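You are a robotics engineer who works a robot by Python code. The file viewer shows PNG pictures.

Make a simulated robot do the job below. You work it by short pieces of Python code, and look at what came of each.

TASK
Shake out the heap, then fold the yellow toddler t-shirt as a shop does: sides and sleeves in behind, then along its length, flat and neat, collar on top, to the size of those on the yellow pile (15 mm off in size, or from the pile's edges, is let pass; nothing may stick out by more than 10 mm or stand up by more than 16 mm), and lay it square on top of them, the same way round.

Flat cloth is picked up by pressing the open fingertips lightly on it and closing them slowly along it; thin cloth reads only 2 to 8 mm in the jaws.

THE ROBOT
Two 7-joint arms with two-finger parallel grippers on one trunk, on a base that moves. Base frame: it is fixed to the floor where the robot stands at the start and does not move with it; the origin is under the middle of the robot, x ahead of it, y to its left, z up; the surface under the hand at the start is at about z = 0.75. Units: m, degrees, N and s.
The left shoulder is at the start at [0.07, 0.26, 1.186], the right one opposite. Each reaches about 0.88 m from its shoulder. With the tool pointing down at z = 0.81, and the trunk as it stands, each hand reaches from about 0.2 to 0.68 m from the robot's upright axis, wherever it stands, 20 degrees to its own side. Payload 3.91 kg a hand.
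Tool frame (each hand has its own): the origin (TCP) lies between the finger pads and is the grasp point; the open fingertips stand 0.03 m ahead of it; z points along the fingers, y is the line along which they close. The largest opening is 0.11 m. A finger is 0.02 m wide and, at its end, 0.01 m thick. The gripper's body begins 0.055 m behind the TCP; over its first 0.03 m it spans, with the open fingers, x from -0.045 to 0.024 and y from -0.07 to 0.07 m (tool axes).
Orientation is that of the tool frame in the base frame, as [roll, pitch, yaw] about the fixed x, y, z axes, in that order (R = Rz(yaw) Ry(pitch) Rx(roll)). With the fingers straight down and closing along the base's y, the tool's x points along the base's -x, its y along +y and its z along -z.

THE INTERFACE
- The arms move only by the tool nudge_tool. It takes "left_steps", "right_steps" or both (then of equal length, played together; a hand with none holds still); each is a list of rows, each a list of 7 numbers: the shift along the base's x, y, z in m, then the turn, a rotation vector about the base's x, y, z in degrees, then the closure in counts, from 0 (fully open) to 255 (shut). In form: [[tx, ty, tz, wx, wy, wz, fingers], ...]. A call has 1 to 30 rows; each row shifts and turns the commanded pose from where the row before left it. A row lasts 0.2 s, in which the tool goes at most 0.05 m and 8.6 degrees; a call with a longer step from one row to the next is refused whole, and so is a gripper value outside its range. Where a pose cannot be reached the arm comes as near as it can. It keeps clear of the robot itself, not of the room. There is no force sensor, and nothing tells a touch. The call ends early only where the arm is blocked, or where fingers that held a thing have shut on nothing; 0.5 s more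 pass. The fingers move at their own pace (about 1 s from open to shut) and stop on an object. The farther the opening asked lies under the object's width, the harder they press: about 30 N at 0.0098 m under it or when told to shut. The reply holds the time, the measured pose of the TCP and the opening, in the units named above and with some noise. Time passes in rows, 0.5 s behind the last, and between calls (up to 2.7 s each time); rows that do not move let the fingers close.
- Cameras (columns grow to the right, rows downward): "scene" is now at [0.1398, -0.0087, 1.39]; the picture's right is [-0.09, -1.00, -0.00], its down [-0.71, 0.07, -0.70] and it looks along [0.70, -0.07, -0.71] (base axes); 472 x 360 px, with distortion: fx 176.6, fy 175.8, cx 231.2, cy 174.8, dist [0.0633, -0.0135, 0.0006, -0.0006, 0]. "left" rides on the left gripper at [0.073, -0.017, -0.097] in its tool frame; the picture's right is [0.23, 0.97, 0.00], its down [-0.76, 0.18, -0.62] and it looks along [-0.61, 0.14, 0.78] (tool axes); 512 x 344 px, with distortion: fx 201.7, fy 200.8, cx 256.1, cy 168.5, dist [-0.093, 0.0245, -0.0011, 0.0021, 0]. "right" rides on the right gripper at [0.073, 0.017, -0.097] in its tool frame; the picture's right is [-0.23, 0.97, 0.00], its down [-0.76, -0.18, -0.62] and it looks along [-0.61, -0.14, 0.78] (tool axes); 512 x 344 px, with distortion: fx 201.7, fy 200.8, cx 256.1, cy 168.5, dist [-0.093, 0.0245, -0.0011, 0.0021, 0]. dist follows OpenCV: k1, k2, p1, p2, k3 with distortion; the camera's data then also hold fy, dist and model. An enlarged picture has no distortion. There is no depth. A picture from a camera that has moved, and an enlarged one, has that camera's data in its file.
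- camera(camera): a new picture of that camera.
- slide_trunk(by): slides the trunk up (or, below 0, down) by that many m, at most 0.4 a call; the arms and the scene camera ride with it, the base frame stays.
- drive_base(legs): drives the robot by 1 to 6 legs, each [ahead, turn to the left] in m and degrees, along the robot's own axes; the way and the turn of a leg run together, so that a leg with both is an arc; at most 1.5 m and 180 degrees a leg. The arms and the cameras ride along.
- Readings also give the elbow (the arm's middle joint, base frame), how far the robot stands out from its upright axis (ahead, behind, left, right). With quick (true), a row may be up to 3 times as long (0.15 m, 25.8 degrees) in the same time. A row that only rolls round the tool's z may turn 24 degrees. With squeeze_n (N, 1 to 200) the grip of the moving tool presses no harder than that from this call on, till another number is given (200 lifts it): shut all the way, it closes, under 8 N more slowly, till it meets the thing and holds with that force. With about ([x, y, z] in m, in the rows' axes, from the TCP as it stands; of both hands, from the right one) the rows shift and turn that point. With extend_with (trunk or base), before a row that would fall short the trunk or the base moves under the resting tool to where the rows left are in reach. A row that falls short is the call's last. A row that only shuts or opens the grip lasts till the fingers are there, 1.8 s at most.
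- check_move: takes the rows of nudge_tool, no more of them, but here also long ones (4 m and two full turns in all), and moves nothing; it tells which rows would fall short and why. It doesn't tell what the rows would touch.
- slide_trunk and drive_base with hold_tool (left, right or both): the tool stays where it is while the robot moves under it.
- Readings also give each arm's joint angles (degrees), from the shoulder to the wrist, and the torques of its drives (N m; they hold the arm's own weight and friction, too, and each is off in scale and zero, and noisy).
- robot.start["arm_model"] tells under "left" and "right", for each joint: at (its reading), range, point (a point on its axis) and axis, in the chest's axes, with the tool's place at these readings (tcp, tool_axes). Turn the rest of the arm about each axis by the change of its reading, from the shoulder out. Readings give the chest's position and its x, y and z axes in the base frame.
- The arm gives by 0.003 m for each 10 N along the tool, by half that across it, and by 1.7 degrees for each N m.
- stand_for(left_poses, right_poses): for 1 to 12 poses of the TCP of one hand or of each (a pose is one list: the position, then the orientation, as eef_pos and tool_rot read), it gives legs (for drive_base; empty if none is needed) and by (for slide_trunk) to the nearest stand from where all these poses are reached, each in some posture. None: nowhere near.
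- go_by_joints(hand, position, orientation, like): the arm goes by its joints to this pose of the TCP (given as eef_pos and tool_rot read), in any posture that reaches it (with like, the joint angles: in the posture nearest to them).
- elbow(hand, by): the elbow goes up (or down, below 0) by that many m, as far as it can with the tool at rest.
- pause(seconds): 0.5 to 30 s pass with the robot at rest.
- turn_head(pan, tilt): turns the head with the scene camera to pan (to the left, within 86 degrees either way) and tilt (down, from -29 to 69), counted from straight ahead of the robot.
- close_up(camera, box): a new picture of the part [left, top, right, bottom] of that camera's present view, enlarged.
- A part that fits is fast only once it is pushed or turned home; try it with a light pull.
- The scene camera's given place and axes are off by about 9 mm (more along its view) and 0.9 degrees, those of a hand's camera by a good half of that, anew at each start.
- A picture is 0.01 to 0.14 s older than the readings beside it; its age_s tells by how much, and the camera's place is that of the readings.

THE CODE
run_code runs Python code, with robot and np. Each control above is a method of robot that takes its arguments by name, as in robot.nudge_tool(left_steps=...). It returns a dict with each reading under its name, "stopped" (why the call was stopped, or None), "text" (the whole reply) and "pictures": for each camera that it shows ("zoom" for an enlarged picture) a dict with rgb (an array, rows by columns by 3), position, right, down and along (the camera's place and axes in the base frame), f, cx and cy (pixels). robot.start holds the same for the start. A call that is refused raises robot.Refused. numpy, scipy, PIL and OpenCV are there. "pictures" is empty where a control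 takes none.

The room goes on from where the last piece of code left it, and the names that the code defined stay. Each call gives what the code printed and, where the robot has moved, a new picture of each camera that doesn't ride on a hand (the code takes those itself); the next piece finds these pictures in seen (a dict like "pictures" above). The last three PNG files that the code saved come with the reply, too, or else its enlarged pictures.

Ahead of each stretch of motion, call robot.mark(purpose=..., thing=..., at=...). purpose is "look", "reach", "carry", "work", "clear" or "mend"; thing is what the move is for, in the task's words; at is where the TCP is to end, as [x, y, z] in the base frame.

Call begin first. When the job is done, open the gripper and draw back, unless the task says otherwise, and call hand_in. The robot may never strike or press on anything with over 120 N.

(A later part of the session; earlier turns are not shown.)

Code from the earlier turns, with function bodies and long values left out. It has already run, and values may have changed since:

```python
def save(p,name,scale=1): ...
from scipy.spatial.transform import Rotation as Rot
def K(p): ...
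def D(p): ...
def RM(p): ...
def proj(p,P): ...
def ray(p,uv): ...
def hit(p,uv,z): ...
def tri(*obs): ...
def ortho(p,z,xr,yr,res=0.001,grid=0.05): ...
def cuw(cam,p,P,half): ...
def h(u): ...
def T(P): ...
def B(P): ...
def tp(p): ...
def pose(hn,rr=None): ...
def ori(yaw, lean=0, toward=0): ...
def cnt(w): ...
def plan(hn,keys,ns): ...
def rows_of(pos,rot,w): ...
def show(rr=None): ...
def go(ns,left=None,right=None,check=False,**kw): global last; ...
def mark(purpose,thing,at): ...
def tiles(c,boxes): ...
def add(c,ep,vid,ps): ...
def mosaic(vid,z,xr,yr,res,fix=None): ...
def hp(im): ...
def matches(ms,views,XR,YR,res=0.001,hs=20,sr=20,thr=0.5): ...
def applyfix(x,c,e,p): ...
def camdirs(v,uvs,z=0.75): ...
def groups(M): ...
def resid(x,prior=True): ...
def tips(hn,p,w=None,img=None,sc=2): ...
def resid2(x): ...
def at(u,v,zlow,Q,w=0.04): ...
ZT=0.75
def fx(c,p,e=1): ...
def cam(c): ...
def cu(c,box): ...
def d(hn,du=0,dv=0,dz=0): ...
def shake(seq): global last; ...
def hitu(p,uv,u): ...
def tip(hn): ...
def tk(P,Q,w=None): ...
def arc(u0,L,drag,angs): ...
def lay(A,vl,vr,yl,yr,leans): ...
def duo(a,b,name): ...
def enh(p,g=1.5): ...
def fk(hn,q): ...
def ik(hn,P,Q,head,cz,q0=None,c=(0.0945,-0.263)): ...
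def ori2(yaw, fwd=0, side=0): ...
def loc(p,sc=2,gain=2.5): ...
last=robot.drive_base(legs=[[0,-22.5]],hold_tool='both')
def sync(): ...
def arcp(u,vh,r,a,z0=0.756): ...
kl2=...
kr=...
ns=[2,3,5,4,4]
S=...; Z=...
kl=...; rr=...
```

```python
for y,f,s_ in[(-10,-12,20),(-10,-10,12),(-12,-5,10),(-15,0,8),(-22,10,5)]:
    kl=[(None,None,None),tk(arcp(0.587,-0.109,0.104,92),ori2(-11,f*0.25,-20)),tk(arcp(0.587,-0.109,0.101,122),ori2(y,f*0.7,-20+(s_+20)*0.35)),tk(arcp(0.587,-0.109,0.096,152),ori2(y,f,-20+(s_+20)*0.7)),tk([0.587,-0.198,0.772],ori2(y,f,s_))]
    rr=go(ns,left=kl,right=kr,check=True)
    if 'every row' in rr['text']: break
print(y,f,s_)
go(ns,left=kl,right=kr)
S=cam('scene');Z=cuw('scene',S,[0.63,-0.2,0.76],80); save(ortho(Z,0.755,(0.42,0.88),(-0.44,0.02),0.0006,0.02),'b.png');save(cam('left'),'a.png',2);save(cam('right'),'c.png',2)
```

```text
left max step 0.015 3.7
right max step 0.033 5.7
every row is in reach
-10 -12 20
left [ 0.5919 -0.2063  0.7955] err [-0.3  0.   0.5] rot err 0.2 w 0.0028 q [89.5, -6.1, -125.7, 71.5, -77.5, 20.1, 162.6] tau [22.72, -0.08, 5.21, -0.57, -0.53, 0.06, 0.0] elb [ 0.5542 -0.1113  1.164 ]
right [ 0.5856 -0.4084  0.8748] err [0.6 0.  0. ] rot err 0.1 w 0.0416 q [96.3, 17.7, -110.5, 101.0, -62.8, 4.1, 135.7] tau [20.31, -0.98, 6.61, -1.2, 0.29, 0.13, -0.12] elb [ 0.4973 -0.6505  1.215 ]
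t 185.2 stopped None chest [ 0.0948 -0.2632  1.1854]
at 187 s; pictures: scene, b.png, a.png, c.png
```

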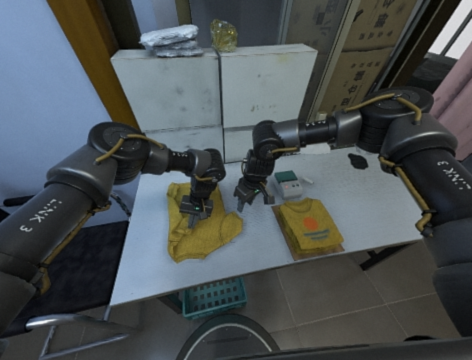

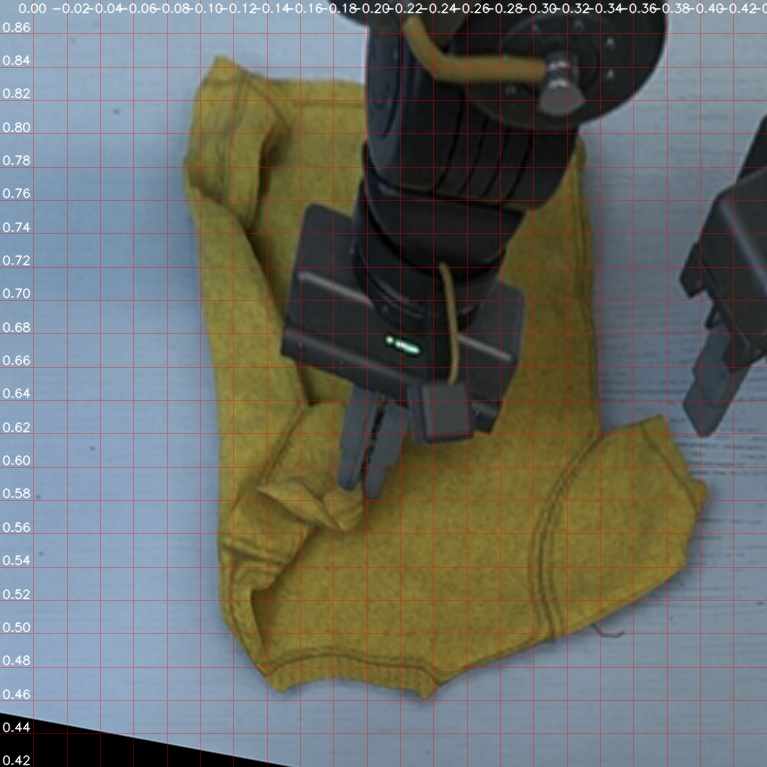

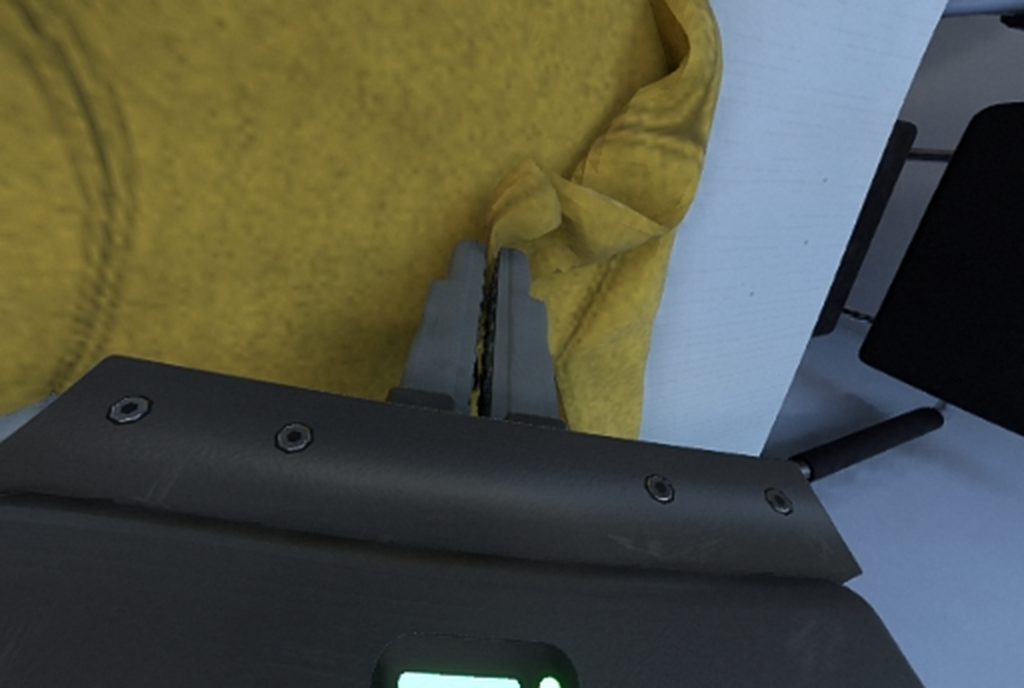

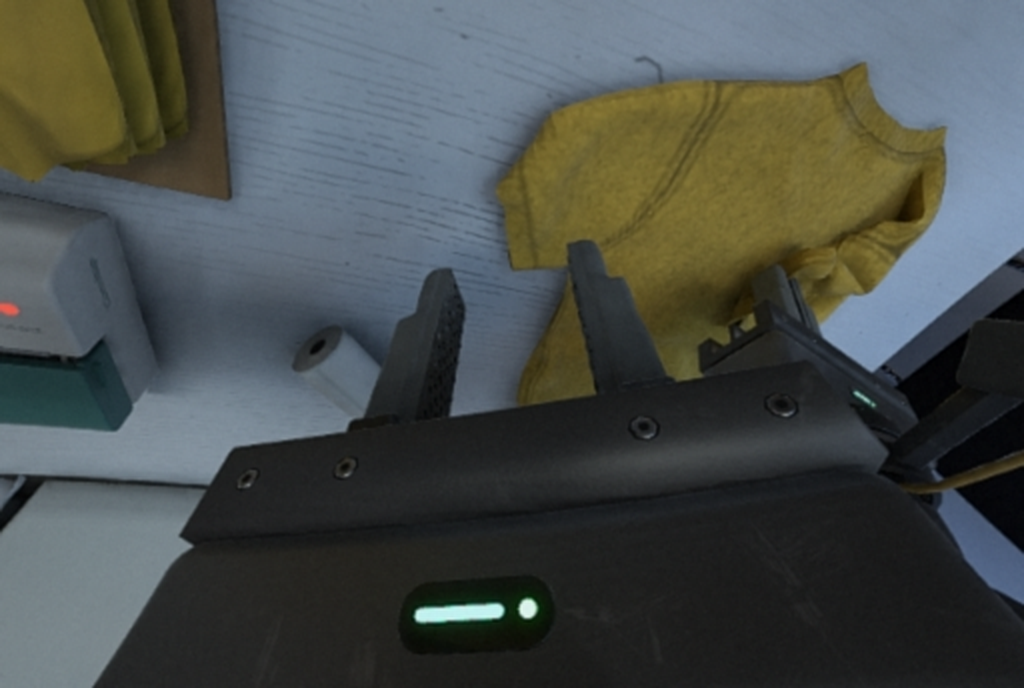

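```python
Q=ori2(-10,-12,20)
kl=[tk([0.583,-0.199,0.768],Q),tk([0.583,-0.209,0.771],Q,0.026),tk([0.583,-0.222,0.80],ori2(-16,-10,14),0.03),tk([0.60,-0.19,0.86],ori2(-50,0,0),0.04)]
ns=[2,3,3,6]
rr=go(ns,left=kl,check=True)
if 'every row' in rr['text']:
    mark('clear','yellow toddler t-shirt (left sleeve)',kl[-1][0])
    go(ns,left=kl)
    S=cam('scene');Za=cuw('scene',S,[0.57,-0.16,0.77],35);save(enh(Za,1.3),'b.png',2);L=cam('left');save(L,'a.png',2);R=cam('right');Ra=cuw('right',R,[0.56,-0.16,0.765],75);save(enh(Ra),'c.png',2)
```

```text
left max step 0.015 7.7
every row is in reach
left [ 0.6003 -0.1894  0.8855] err [0.3 0.6 0.5] rot err 0.4 w 0.0386 q [102.8, 14.1, -118.2, 103.9, -63.0, 5.9, 133.7] tau [21.62, -0.36, 6.49, -0.5, 0.18, -0.05, 0.15] elb [0.5613 0.0189 1.254 ]
right [ 0.5855 -0.4084  0.8749] err [0.5 0.1 0.1] rot err 0.1 w 0.0416 q [96.3, 17.7, -110.5, 101.0, -62.7, 4.1, 135.6] tau [20.14, -1.75, 6.85, -0.91, 0.18, 0.11, -0.1] elb [ 0.4973 -0.6505  1.215 ]
t 193.7 stopped None chest [ 0.0946 -0.2632  1.1855]
at 194 s; pictures: scene, b.png, a.png, c.png
```

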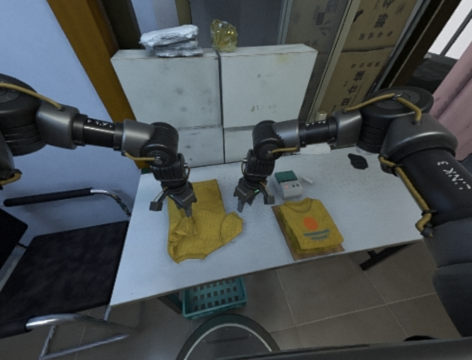

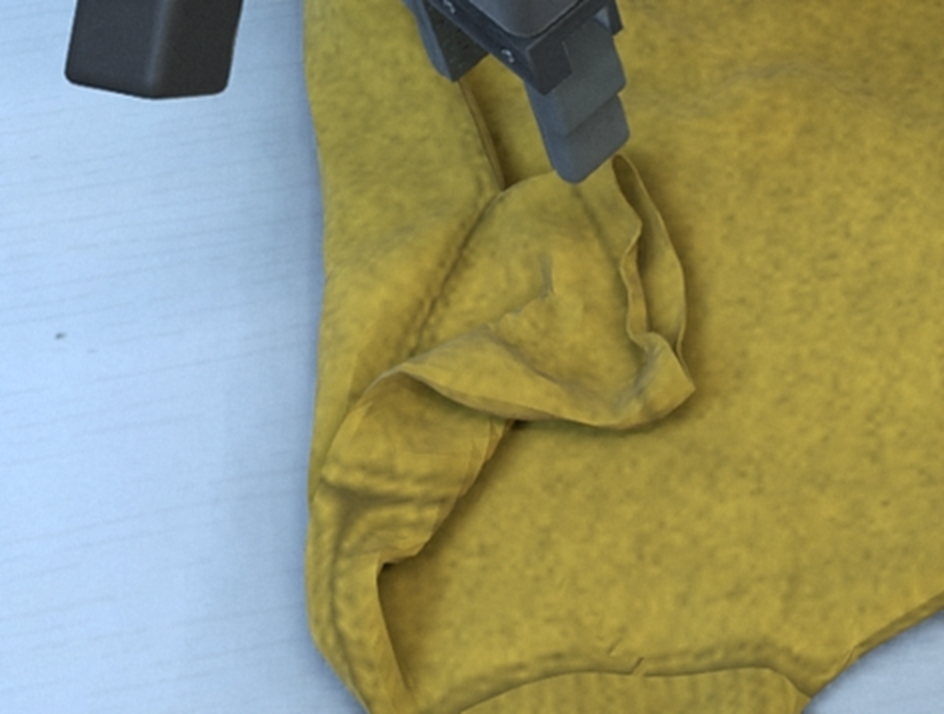

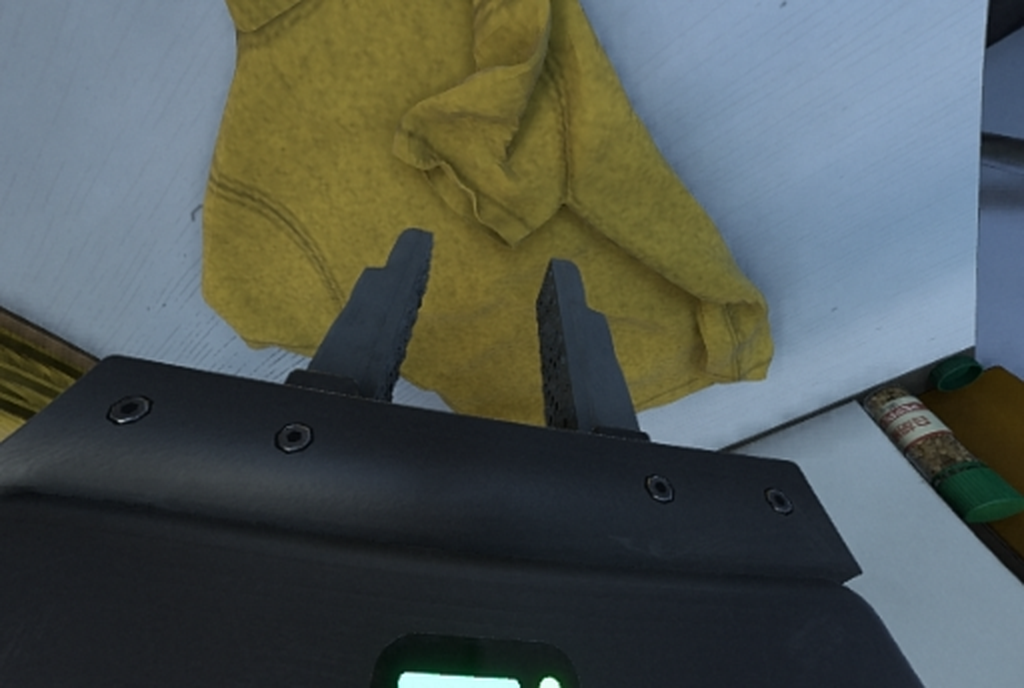

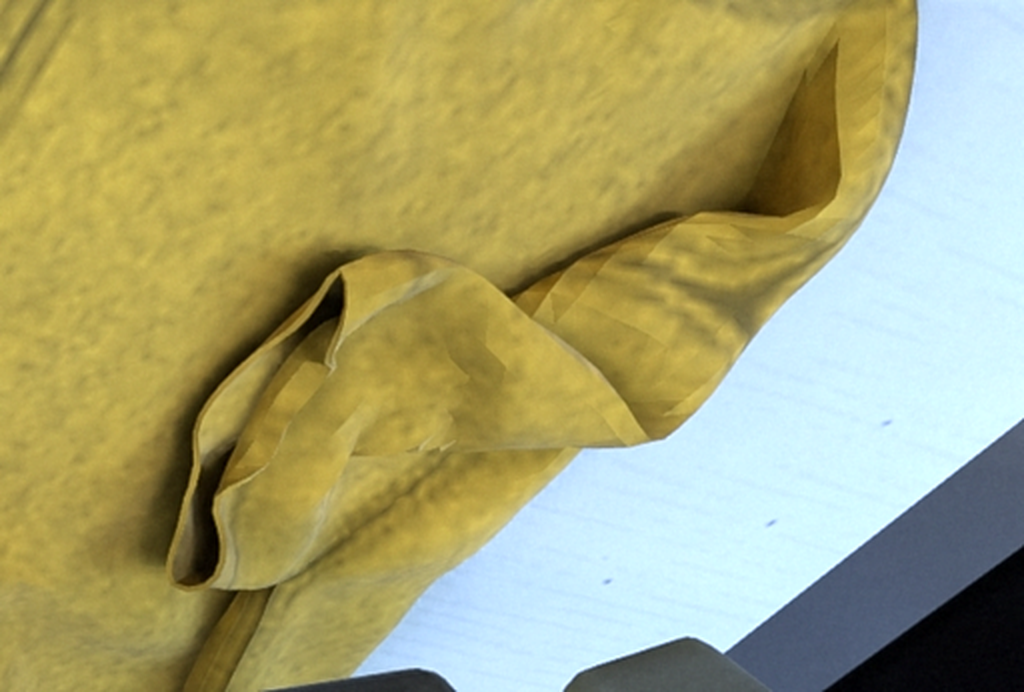

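```python
for k,(a_,b_) in {'peak':((400,372),(650,440)),'T':((695,390),(340,268)),'J':((322,480),(760,325)),'U':((622,155),(180,585)),'hinge1':((378,565),(790,215)),'hinge2':((510,422),(513,295))}.items(): print(k,*tri((Za,h(a_)),(Ra,h(b_))))
La=cu('left',[300,120,400,200]);save(enh(La),'b.png',2)
save(np.hstack([ortho(L,0.76,(0.46,0.86),(-0.26,-0.06),0.0005,0.02),ortho(Za,0.76,(0.46,0.86),(-0.26,-0.06),0.0005,0.02)]),'a.png')
```

```text
peak [ 0.5605 -0.1434  0.7928] [0.0001 0.0001]
T [ 0.553  -0.22    0.7685] [0.0001 0.0001]
J [ 0.5374 -0.1213  0.7791] [0.0024 0.0024]
U [ 0.6289 -0.2031  0.7762] [0.0003 0.0003]
hinge1 [ 0.5159 -0.135   0.7735] [0.0003 0.0003]
hinge2 [ 0.5506 -0.1691  0.7662] [0.0032 0.0032]
at 194 s; pictures: b.png, a.png
```

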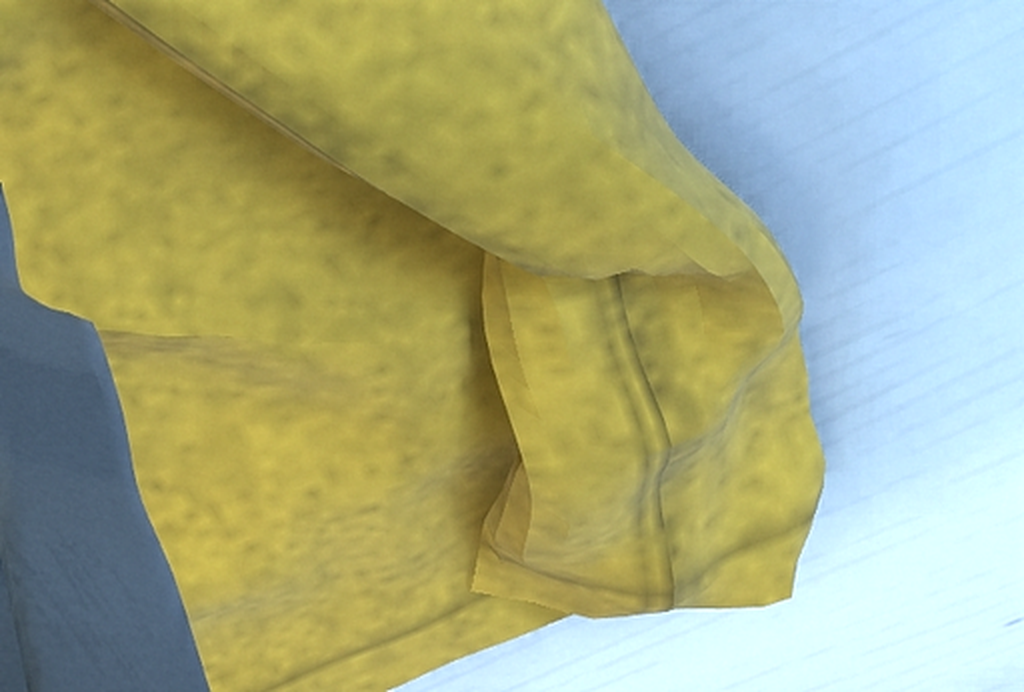

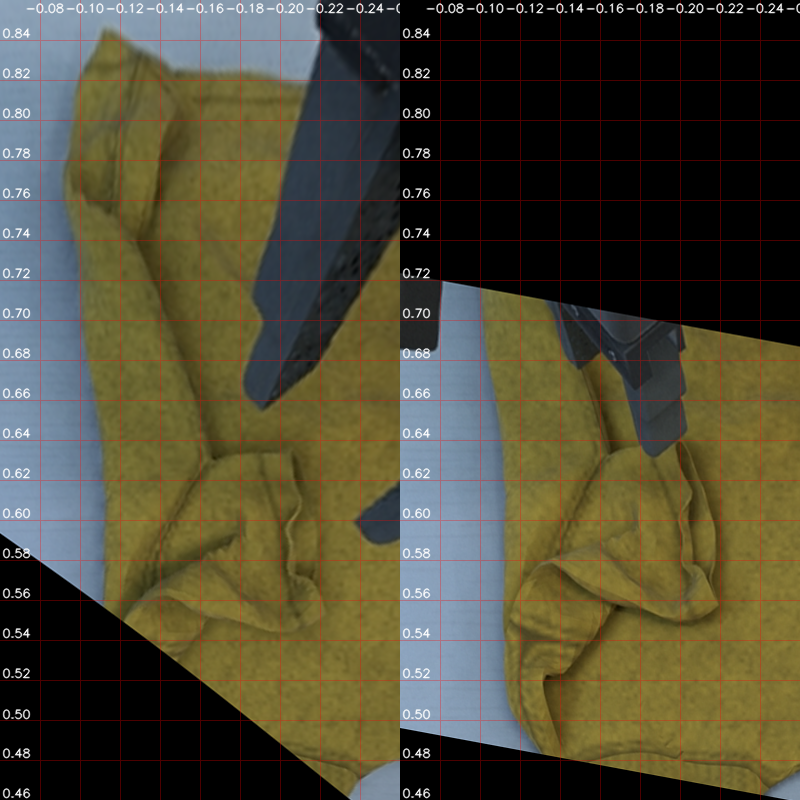

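```python
def spread(P0,az,w,zpin,tilt,yaw,lean=0,leanaz=None):
    """one fingertip stays at P0 (middle of its end face), the other moves off toward azimuth az"""
    e=np.array([np.cos(np.radians(az)),np.sin(np.radians(az)),0])
    Q=Rot.from_rotvec(np.cross(e,[0,0,1])*np.radians(tilt))*ori(yaw,lean,yaw if leanaz is None else leanaz)
    y=Q.apply([0,1,0]); y=y*np.sign(y@e)
    def tcp(w_,z):
        c=np.array([Q.apply([x,0,0.03])-y*(w_/2+dy) for x in(-0.01,0.01) for dy in(0,0.008)])
        m=Q.apply([0,0,0.03])-y*(w_/2+0.005)
        return np.array([P0[0]-m[0],P0[1]-m[1],z-c[:,2].min()])
    return Q,tcp
Q,f=spread((0.603,-0.124),-152,0.08,0.7535,3.5,-62)
print(Q.apply([0,0,1]),Q.apply([0,1,0]))
kl=[(f(0.004,0.795),Q,0.004),(f(0.004,0.7535),None,None),(f(0.085,0.7535),None,0.085),(f(0.085,0.80),None,None),(f(0.085,0.86)+np.array([0.05,0.02,0]),None,None)]
ns=[5,4,10,3,4]
rr=go(ns,left=kl,check=True)
if 'every row' in rr['text']:
    mark('work','yellow toddler t-shirt (smooth the left sleeve)',kl[2][0])
    go(ns[:3],left=kl[:3]); save(enh(cuw('right',cam('right'),[0.56,-0.16,0.765],85)),'a.png',2)
    go(ns[3:],left=kl[3:])
    S=cam('scene');Za=cuw('scene',S,[0.57,-0.16,0.77],35);save(enh(Za,1.3),'b.png',2);R=cam('right');Ra=cuw('right',R,[0.56,-0.16,0.765],85);save(enh(Ra),'c.png',2)
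```

```text
[-0.0539 -0.0287 -0.9981] [ 0.8813  0.4686 -0.061 ]
left max step 0.025 3.1
every row is in reach
left [ 0.5639 -0.1453  0.7873] err [1.1 0.1 0.8] rot err 0.5 w 0.0851 q [92.6, 19.3, -124.9, 105.9, -55.0, -3.9, 117.2] tau [19.1, -1.96, 5.71, 0.75, 0.26, 0.33, 0.09] elb [0.563 0.055 1.185]
right [ 0.5853 -0.4085  0.8749] err [ 0.3 -0.   0.1] rot err 0.2 w 0.0416 q [96.2, 17.7, -110.5, 101.0, -62.7, 4.0, 135.6] tau [19.54, -1.72, 6.7, -0.62, 0.19, 0.17, -0.1] elb [ 0.4973 -0.6505  1.215 ]
t 197.9 stopped None chest [ 0.0944 -0.2633  1.1864]
left [ 0.6136 -0.1252  0.8928] err [ 0.9  0.2 -0.2] rot err 0.1 w 0.0849 q [104.9, 23.4, -121.4, 104.3, -60.9, 10.4, 112.6] tau [21.98, -1.05, 7.43, -1.16, 0.26, -0.13, 0.11] elb [0.5493 0.081  1.263 ]
right [ 0.5855 -0.4085  0.8748] err [ 0.5 -0.   0. ] rot err 0.1 w 0.0416 q [96.2, 17.7, -110.5, 101.0, -62.7, 4.0, 135.6] tau [19.74, -1.3, 6.74, -0.91, 0.2, 0.2, -0.09] elb [ 0.4973 -0.6505  1.215 ]
t 199.8 stopped None chest [ 0.0947 -0.2633  1.1862]
at 200 s; pictures: scene, a.png, b.png, c.png
```

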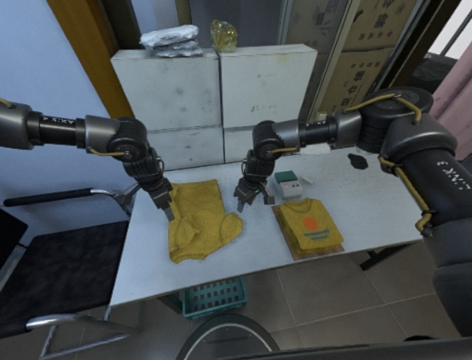

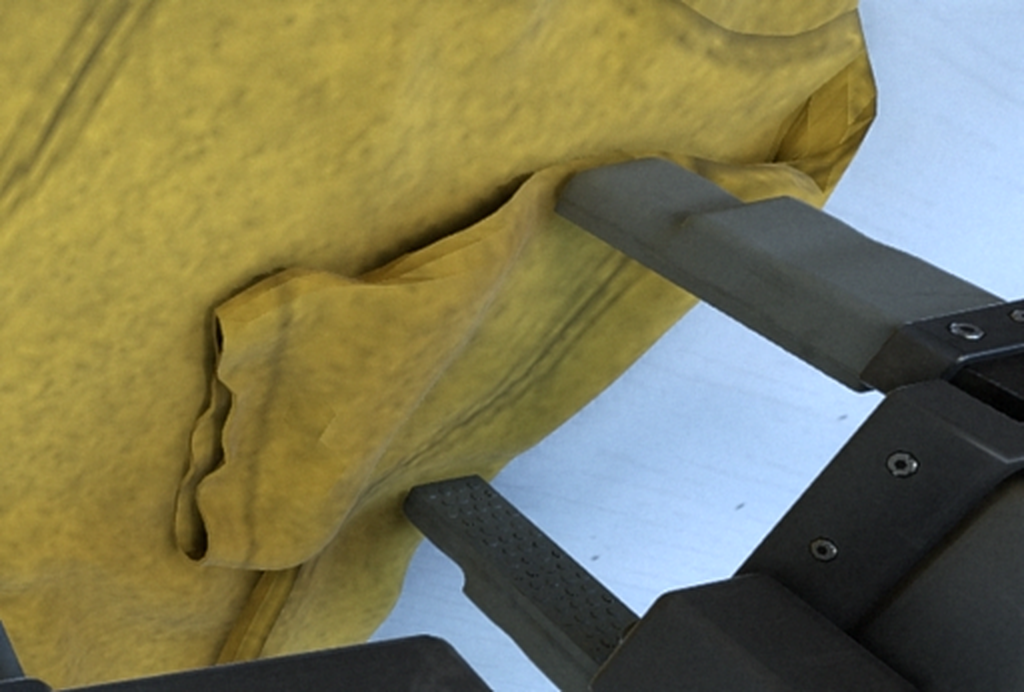

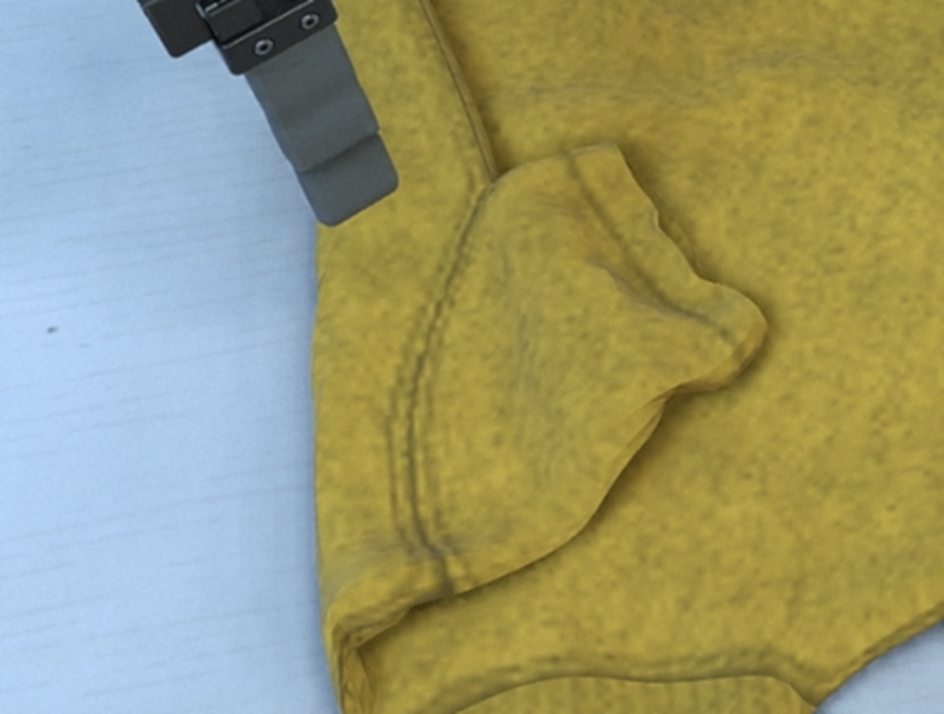

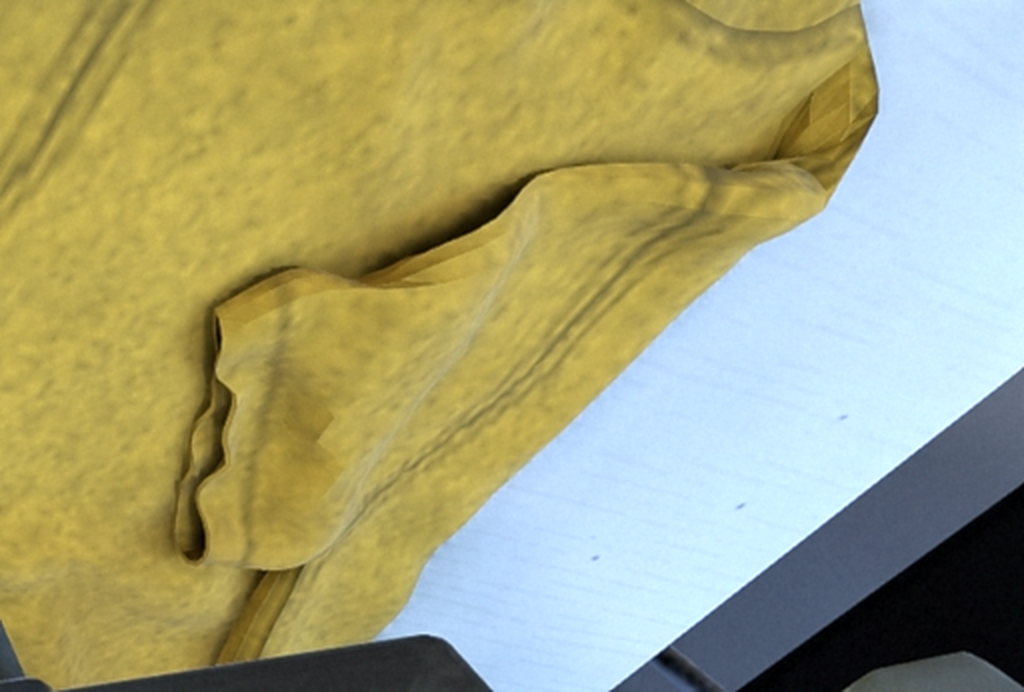

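```python
L=cam('left');La=cuw('left',L,[0.76,-0.12,0.765],60);save(enh(La),'a.png',2)
Z=cuw('scene',S,[0.63,-0.2,0.76],80); save(ortho(Z,0.757,(0.42,0.88),(-0.44,0.02),0.0006,0.02),'b.png')
save(ortho(L,0.757,(0.42,0.88),(-0.44,0.02),0.0006,0.02),'c.png')
print('shoulder loop',tri((Za,h((340,600))),(Ra,h((822,205)))))
```

```text
shoulder loop (array([ 0.5069, -0.1264,  0.7742]), array([0.001, 0.001]))
at 200 s; pictures: a.png, b.png, c.png
```

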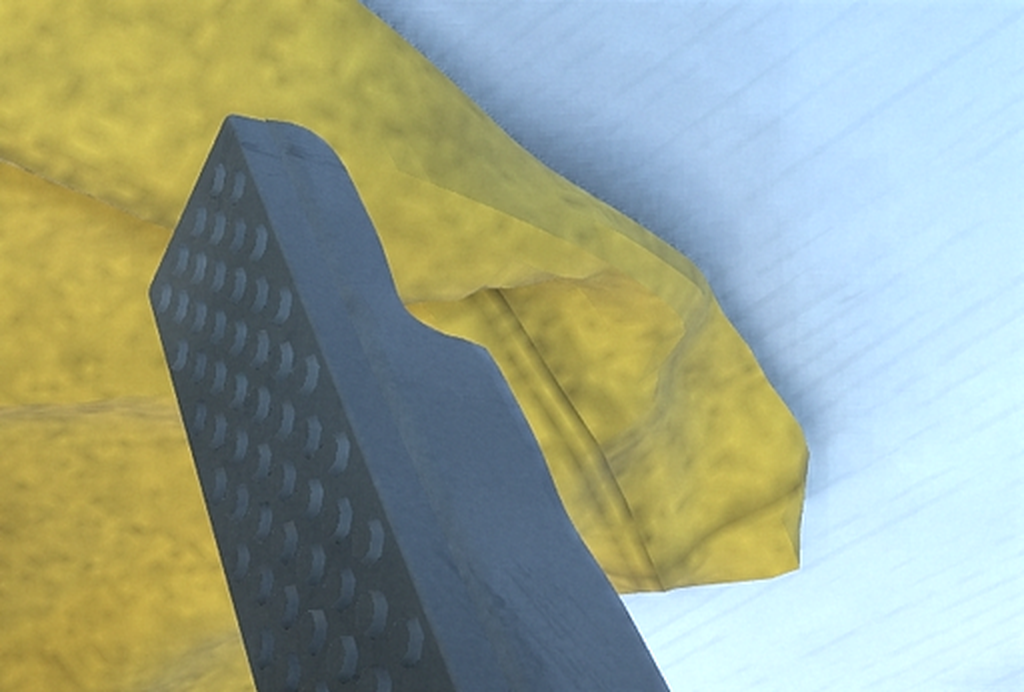

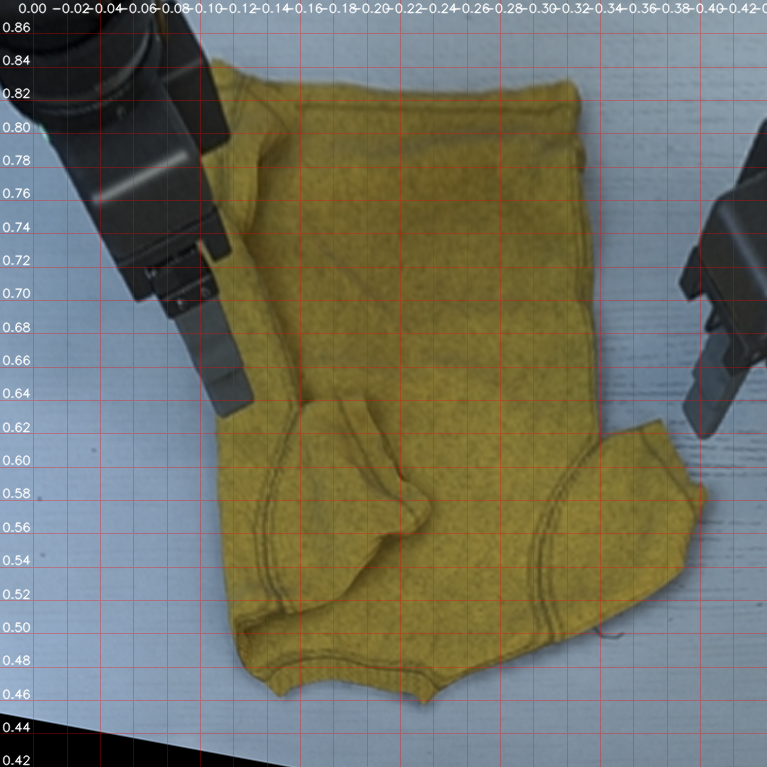

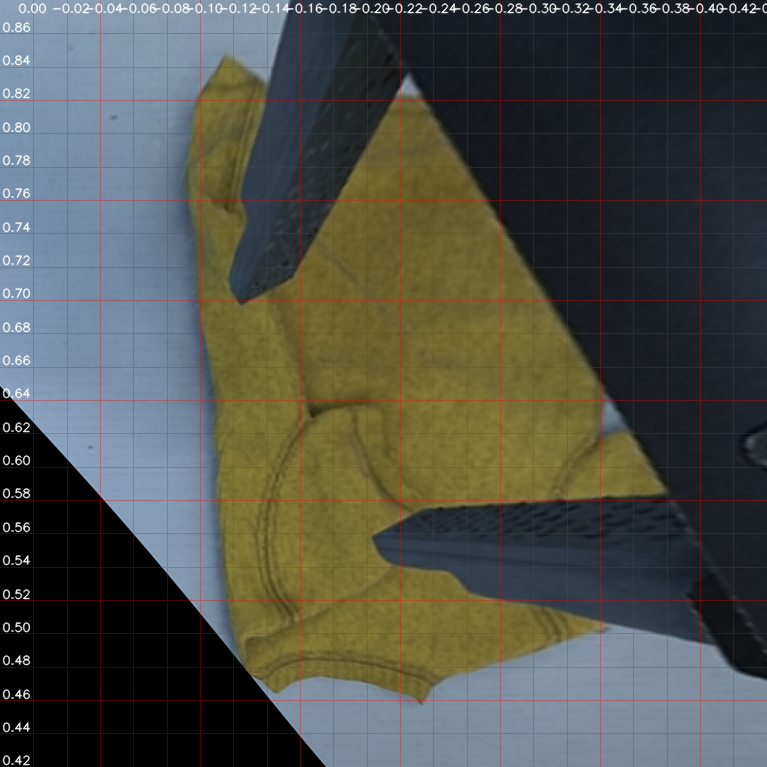

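```python
Q,f=spread((0.775,-0.176),90,0.09,0.7515,4.0,-3,16,-3)
print(Q.apply([0,0,1]),Q.apply([0,1,0]))
kl=[(f(0.092,0.80),Q,0.092),(f(0.092,0.7515),None,None),(f(0.04,0.7515),None,0.04),(f(0.04,0.80),None,None),(f(0.06,0.85)+np.array([-0.06,0.02,0]),ori(-30,10,0),0.06)]
ns=[9,4,8,3,4]
rr=go(ns,left=kl,check=True)
if 'every row' in rr['text']:
    mark('work','yellow toddler t-shirt (straighten the left fold)',kl[2][0])
    go(ns[:3],left=kl[:3]); save(cam('left'),'a.png',2)
    go(ns[3:],left=kl[3:])
    S=cam('scene');L=cam('left');save(L,'b.png',2);save(ortho(L,0.757,(0.62,0.88),(-0.36,-0.04),0.0004,0.02),'c.png')
```

```text
[ 0.2753  0.0527 -0.9599] [0.0523 0.9962 0.0697]
left max step 0.026 8.5
every row is in reach
left [ 0.7683 -0.152   0.786 ] err [0.3 0.7 1. ] rot err 0.3 w 0.0405 q [85.1, 11.7, -115.0, 64.4, -59.1, -8.9, 147.3] tau [23.58, -1.27, 5.61, -0.92, 0.23, 0.05, -0.04] elb [0.5661 0.0021 1.141 ]
right [ 0.5853 -0.4084  0.8749] err [0.3 0.1 0.1] rot err 0.1 w 0.0416 q [96.2, 17.7, -110.5, 101.0, -62.7, 4.0, 135.6] tau [19.67, -1.44, 6.77, -0.8, 0.22, 0.17, -0.09] elb [ 0.4973 -0.6505  1.215 ]
t 204.3 stopped None chest [ 0.0945 -0.2631  1.186 ]
left [ 0.7088 -0.1222  0.8848] err [0.2 0.5 0.6] rot err 0.3 w 0.0605 q [98.1, 22.2, -113.7, 89.0, -66.7, -1.9, 132.3] tau [24.2, -1.62, 7.67, -1.1, 0.23, -0.1, 0.01] elb [0.558  0.0708 1.225 ]
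right [ 0.5853 -0.4083  0.8749] err [0.3 0.2 0.1] rot err 0.1 w 0.0416 q [96.2, 17.7, -110.5, 101.0, -62.7, 4.0, 135.6] tau [20.23, -1.8, 6.96, -1.08, 0.16, 0.05, -0.07] elb [ 0.4973 -0.6505  1.215 ]
t 206.2 stopped None chest [ 0.0945 -0.2629  1.1864]
at 206 s; pictures: scene, a.png, b.png, c.png
```

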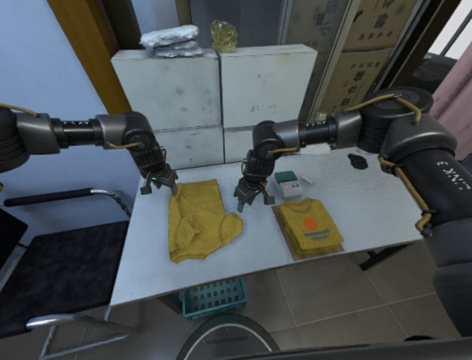

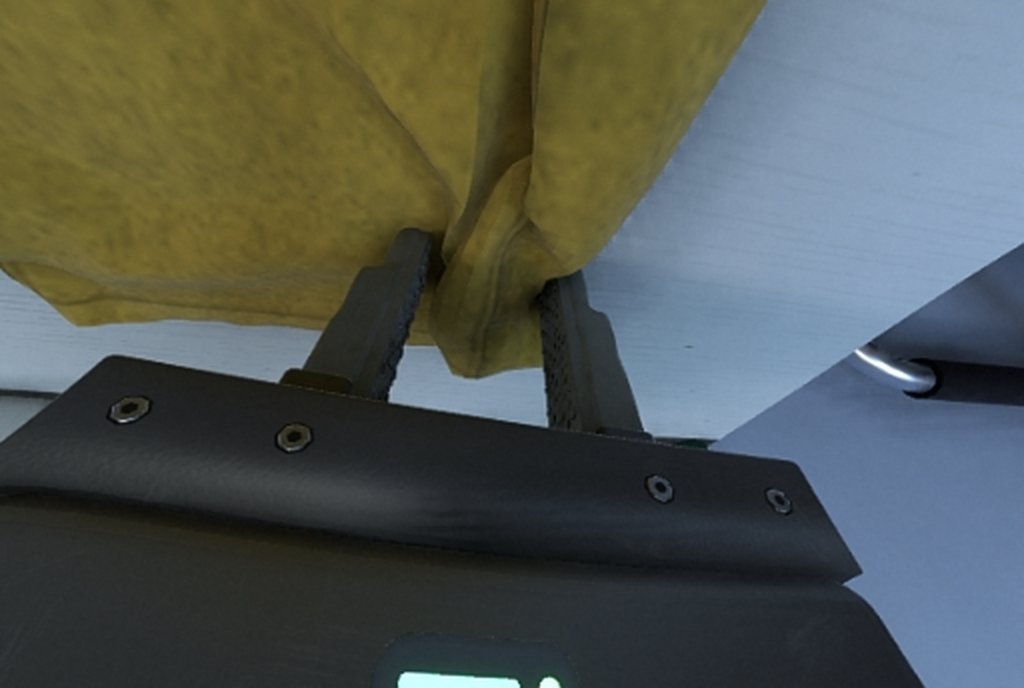

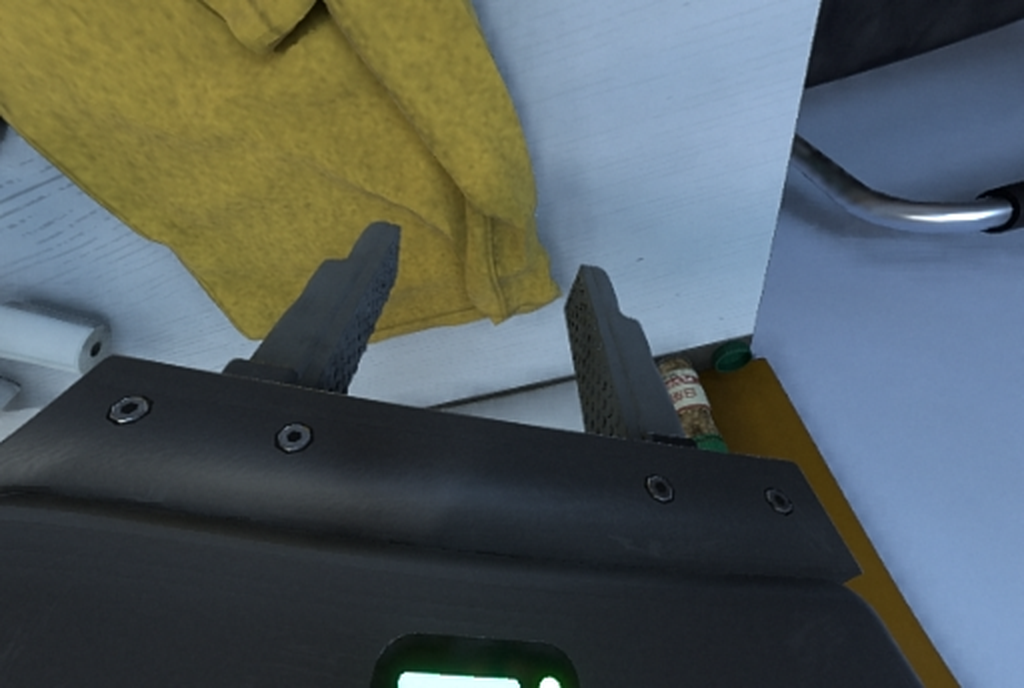

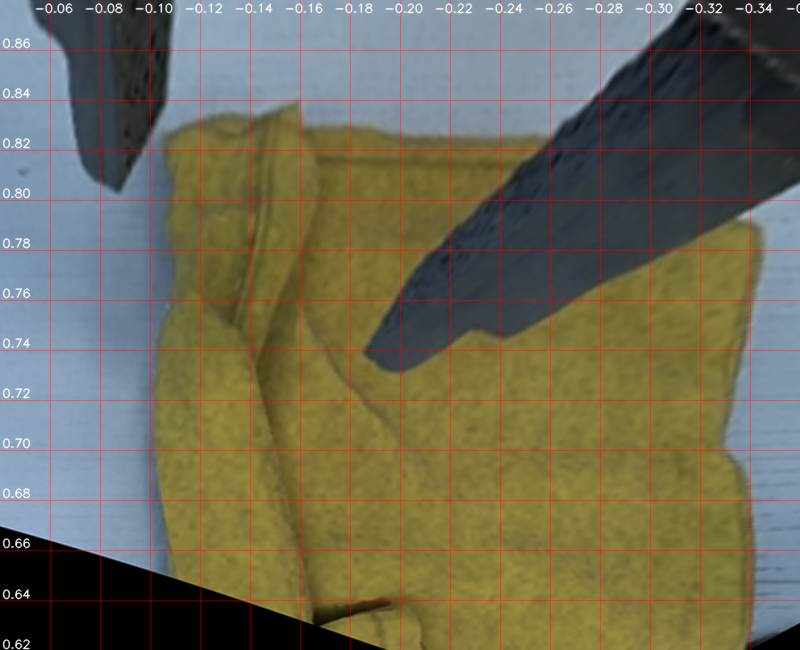

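```python
Q=ori2(-90,0,-6)
kl=[(at(0.555,-0.124,0.80,Q,0.10),Q,0.10),(at(0.555,-0.122,0.765,Q,0.10),None,None),(at(0.555,-0.117,0.7525,Q,0.10),None,None),(at(0.555,-0.116,0.7522,Q,0.10),None,None),(at(0.555,-0.117,0.80,Q,0.10),None,None),(at(0.585,-0.20,0.82,ori2(-90,0,-25),0.11),ori2(-90,0,-25),0.11)]
ns=[9,3,3,3,3,5]
rr=go(ns,left=kl,check=True)
if 'every row' in rr['text']:
    mark('work','yellow toddler t-shirt (press the left fold)',kl[3][0])
    go(ns,left=kl)
    S=cam('scene');Za=cuw('scene',S,[0.54,-0.16,0.77],35);save(enh(Za,1.3),'b.png',2);R=cam('right');Ra=cuw('right',R,[0.53,-0.16,0.765],70);save(enh(Ra),'c.png',2)
    Z=cuw('scene',S,[0.63,-0.24,0.76],80); save(ortho(Z,0.757,(0.42,0.88),(-0.48,-0.02),0.0006,0.02),'a.png')
```

```text
left max step 0.024 8.4
every row is in reach
left [ 0.5862 -0.187   0.8516] err [1.2 0.3 0.2] rot err 0.1 w 0.1099 q [91.2, 32.8, -113.2, 110.6, -43.7, -2.6, 79.7] tau [20.21, 0.4, 8.07, 0.78, 1.01, 0.07, 0.0] elb [0.5385 0.1369 1.182 ]
right [ 0.5854 -0.4084  0.8748] err [0.4 0.1 0. ] rot err 0.1 w 0.0416 q [96.1, 17.7, -110.5, 100.9, -62.6, 4.0, 135.6] tau [19.92, -1.85, 6.64, -1.49, 0.18, 0.19, -0.14] elb [ 0.4973 -0.6505  1.216 ]
t 211.8 stopped None chest [ 0.0947 -0.2631  1.1869]
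at 212 s; pictures: scene, b.png, c.png, a.png
```

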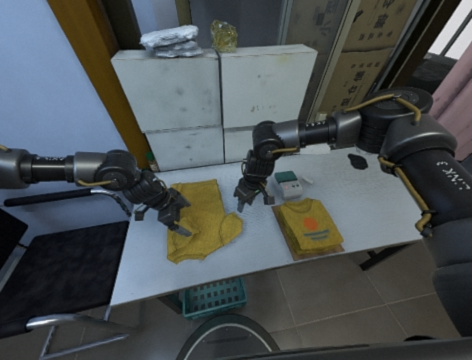

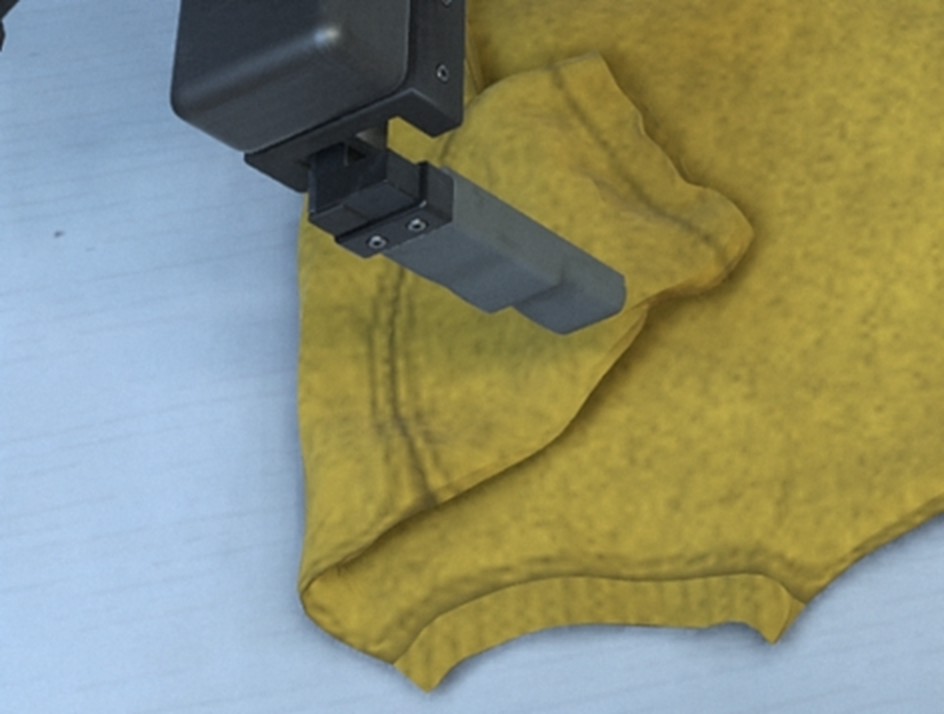

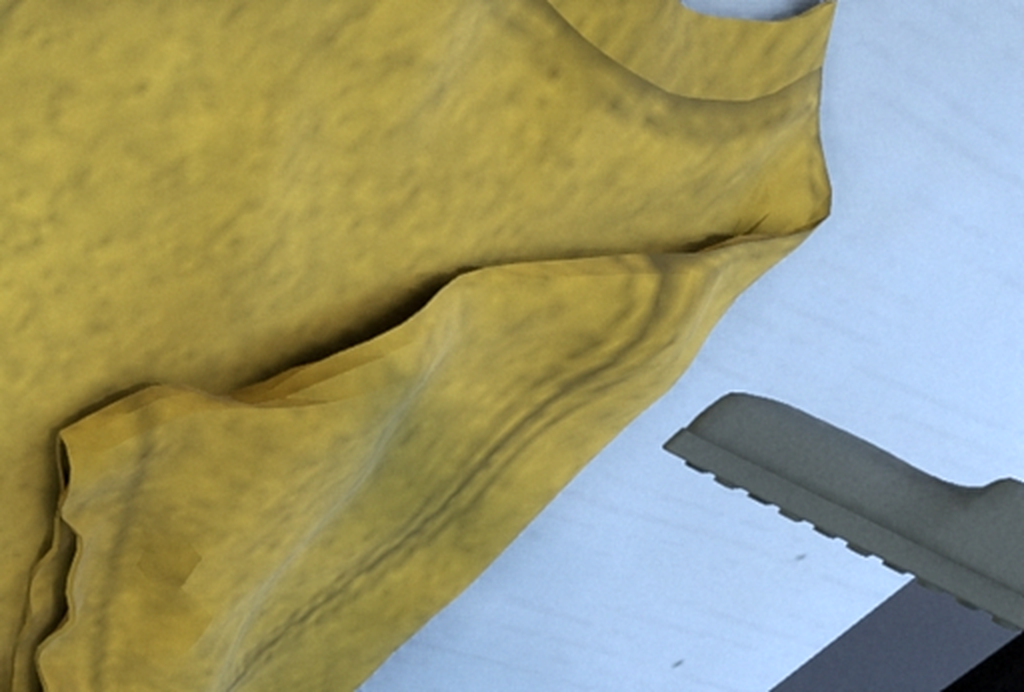

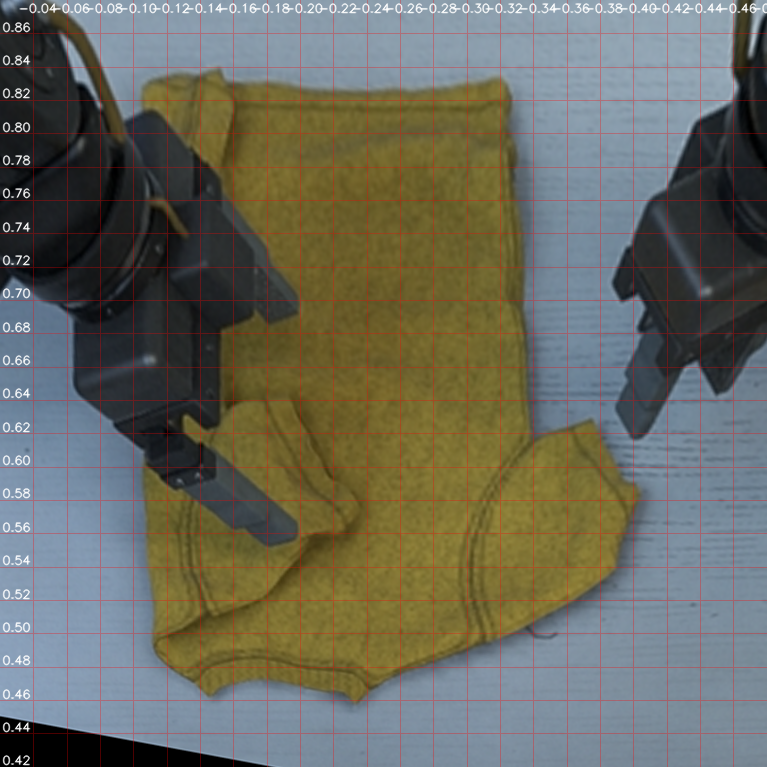

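```python
QL=ori2(-90,0,-35); QR=ori(166,6,76)
kl=[(at(0.585,-0.24,0.80,QL,0.11),QL,0.11),(at(0.585,-0.264,0.785,QL,0.11),None,None),(at(0.585,-0.267,ZT+0.0012,QL,0.11),None,None),(None,None,None)]
kr=[tk([0.572,-0.40,0.83],ori(105,6,80),0.038),(at(0.5625,-0.396,0.795,QR,0.038),QR,0.038),(at(0.5625,-0.396,ZT+0.0005,QR,0.038),None,None),(at(0.566,-0.383,ZT,QR,0.0),None,0.0)]
ns=[10,8,4,8]
def arcr(u,vh,r,a,z0=0.756): return [u,vh-r*np.cos(np.radians(a)),z0+r*np.sin(np.radians(a))]
kr2=[tk(arcr(0.567,-0.275,0.107,25),ori2(170,0,22)),tk(arcr(0.567,-0.275,0.107,55),ori2(175,0,30)),tk(arcr(0.567,-0.275,0.107,82),ori2(180,0,25))]
rr=go(ns,left=kl,right=kr,check=True)
rr2=go([3,3,2,1,4,4,4],left=kl+[(None,None,None)]*3,right=kr+kr2,check=True)
if 'every row' in rr['text'] and 'every row' in rr2['text']:
    mark('reach','yellow toddler t-shirt (right fold line and sleeve)',kr[-1][0])
    go(ns,left=kl,right=kr)
    save(cam('right'),'a.png',2)
    if last['right_gripper_width']>0.0015:
        mark('work','yellow toddler t-shirt (fold the right sleeve in)',kr2[-1][0])
        go([4,4,4],right=kr2)
        S=cam('scene');Z=cuw('scene',S,[0.62,-0.27,0.78],60);save(enh(Z,1.3),'b.png',2);save(cam('right'),'c.png',2)
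```

```text
left max step 0.011 1.2
right max step 0.014 8.9
every row is in reach
left max step 0.018 4.1
right max step 0.024 27.3
every row is in reach
right max step 0.014 8.9
Traceback (most recent call last):
  File "code74", line 12, in <module>
    go(ns,left=kl,right=kr)
    ~~^^^^^^^^^^^^^^^^^^^^^
  File "code8", line 41, in go
    if not check and (m1>0.05*lim or m2>8.6*lim): raise Exception('step too long')
                                                  ^^^^^^^^^^^^^^^^^^^^^^^^^^^^^^^^
Exception: step too long
at 212 s; pictures: scene
```

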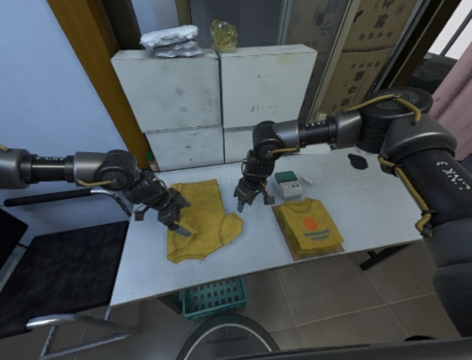

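```python
ns=[11,9,4,8]
go(ns[:3],left=kl[:3],right=kr[:3]); go(ns[3:],right=kr[3:])
save(cam('right'),'a.png',2)
if last['right_gripper_width']>0.0015:
    mark('work','yellow toddler t-shirt (fold the right sleeve in)',kr2[-1][0])
    go([4,4,4],right=kr2)
    S=cam('scene');Z=cuw('scene',S,[0.62,-0.27,0.78],60);save(enh(Z,1.3),'b.png',2);save(cam('right'),'c.png',2)
```

```text
left [ 0.5858 -0.2501  0.7827] err [ 0.8 -0.3  1.2] rot err 0.1 w 0.1099 q [78.7, 27.8, -112.6, 100.7, -30.0, -4.9, 70.9] tau [19.23, -0.47, 6.84, 1.53, 0.98, -0.01, -0.01] elb [0.5406 0.1074 1.106 ]
right [ 0.5624 -0.3981  0.7835] err [0.7 0.9 0.3] rot err 0.0 w 0.0386 q [91.8, 11.3, -124.3, 99.7, -50.2, -4.2, 4.8] tau [19.02, -1.95, 5.49, -0.63, 0.2, 0.01, -0.05] elb [ 0.5093 -0.6137  1.18  ]
t 217.0 stopped None chest [ 0.0944 -0.2628  1.1859]
left [ 0.5855 -0.2502  0.7827] err [ 0.5 -0.4  1.2] rot err 0.1 w 0.1099 q [78.6, 27.9, -112.6, 100.7, -30.0, -4.9, 70.9] tau [19.18, -0.25, 6.84, 2.06, 0.75, 0.16, 0.03] elb [0.5406 0.1074 1.106 ]
right [ 0.5649 -0.3862  0.783 ] err [-0.3 -0.2  2.3] rot err 0.2 w 0.0053 q [91.4, 9.7, -123.7, 98.3, -50.5, -3.9, 5.4] tau [17.62, -2.22, 5.03, -0.49, 0.26, 0.12, -0.12] elb [ 0.5117 -0.6029  1.178 ]
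t 224.1 stopped None chest [ 0.0941 -0.2631  1.1858]
left [ 0.5855 -0.2503  0.7826] err [ 0.5 -0.5  1.1] rot err 0.1 w 0.1099 q [78.5, 27.8, -112.6, 100.5, -29.8, -4.9, 70.7] tau [18.94, -0.29, 6.62, 1.27, 0.69, -0.03, 0.02] elb [0.5406 0.1074 1.106 ]
right [ 0.5677 -0.2998  0.8844] err [ 0.7  0.7 -0.2] rot err 0.2 w 0.0028 q [96.7, 12.8, -114.2, 103.2, -41.5, 3.7, -5.0] tau [19.34, -1.43, 7.09, -1.11, 0.87, 0.27, -0.1] elb [ 0.5064 -0.6204  1.219 ]
t 226.9 stopped None chest [ 0.0944 -0.263   1.1876]
at 227 s; pictures: scene, a.png, b.png, c.png
```

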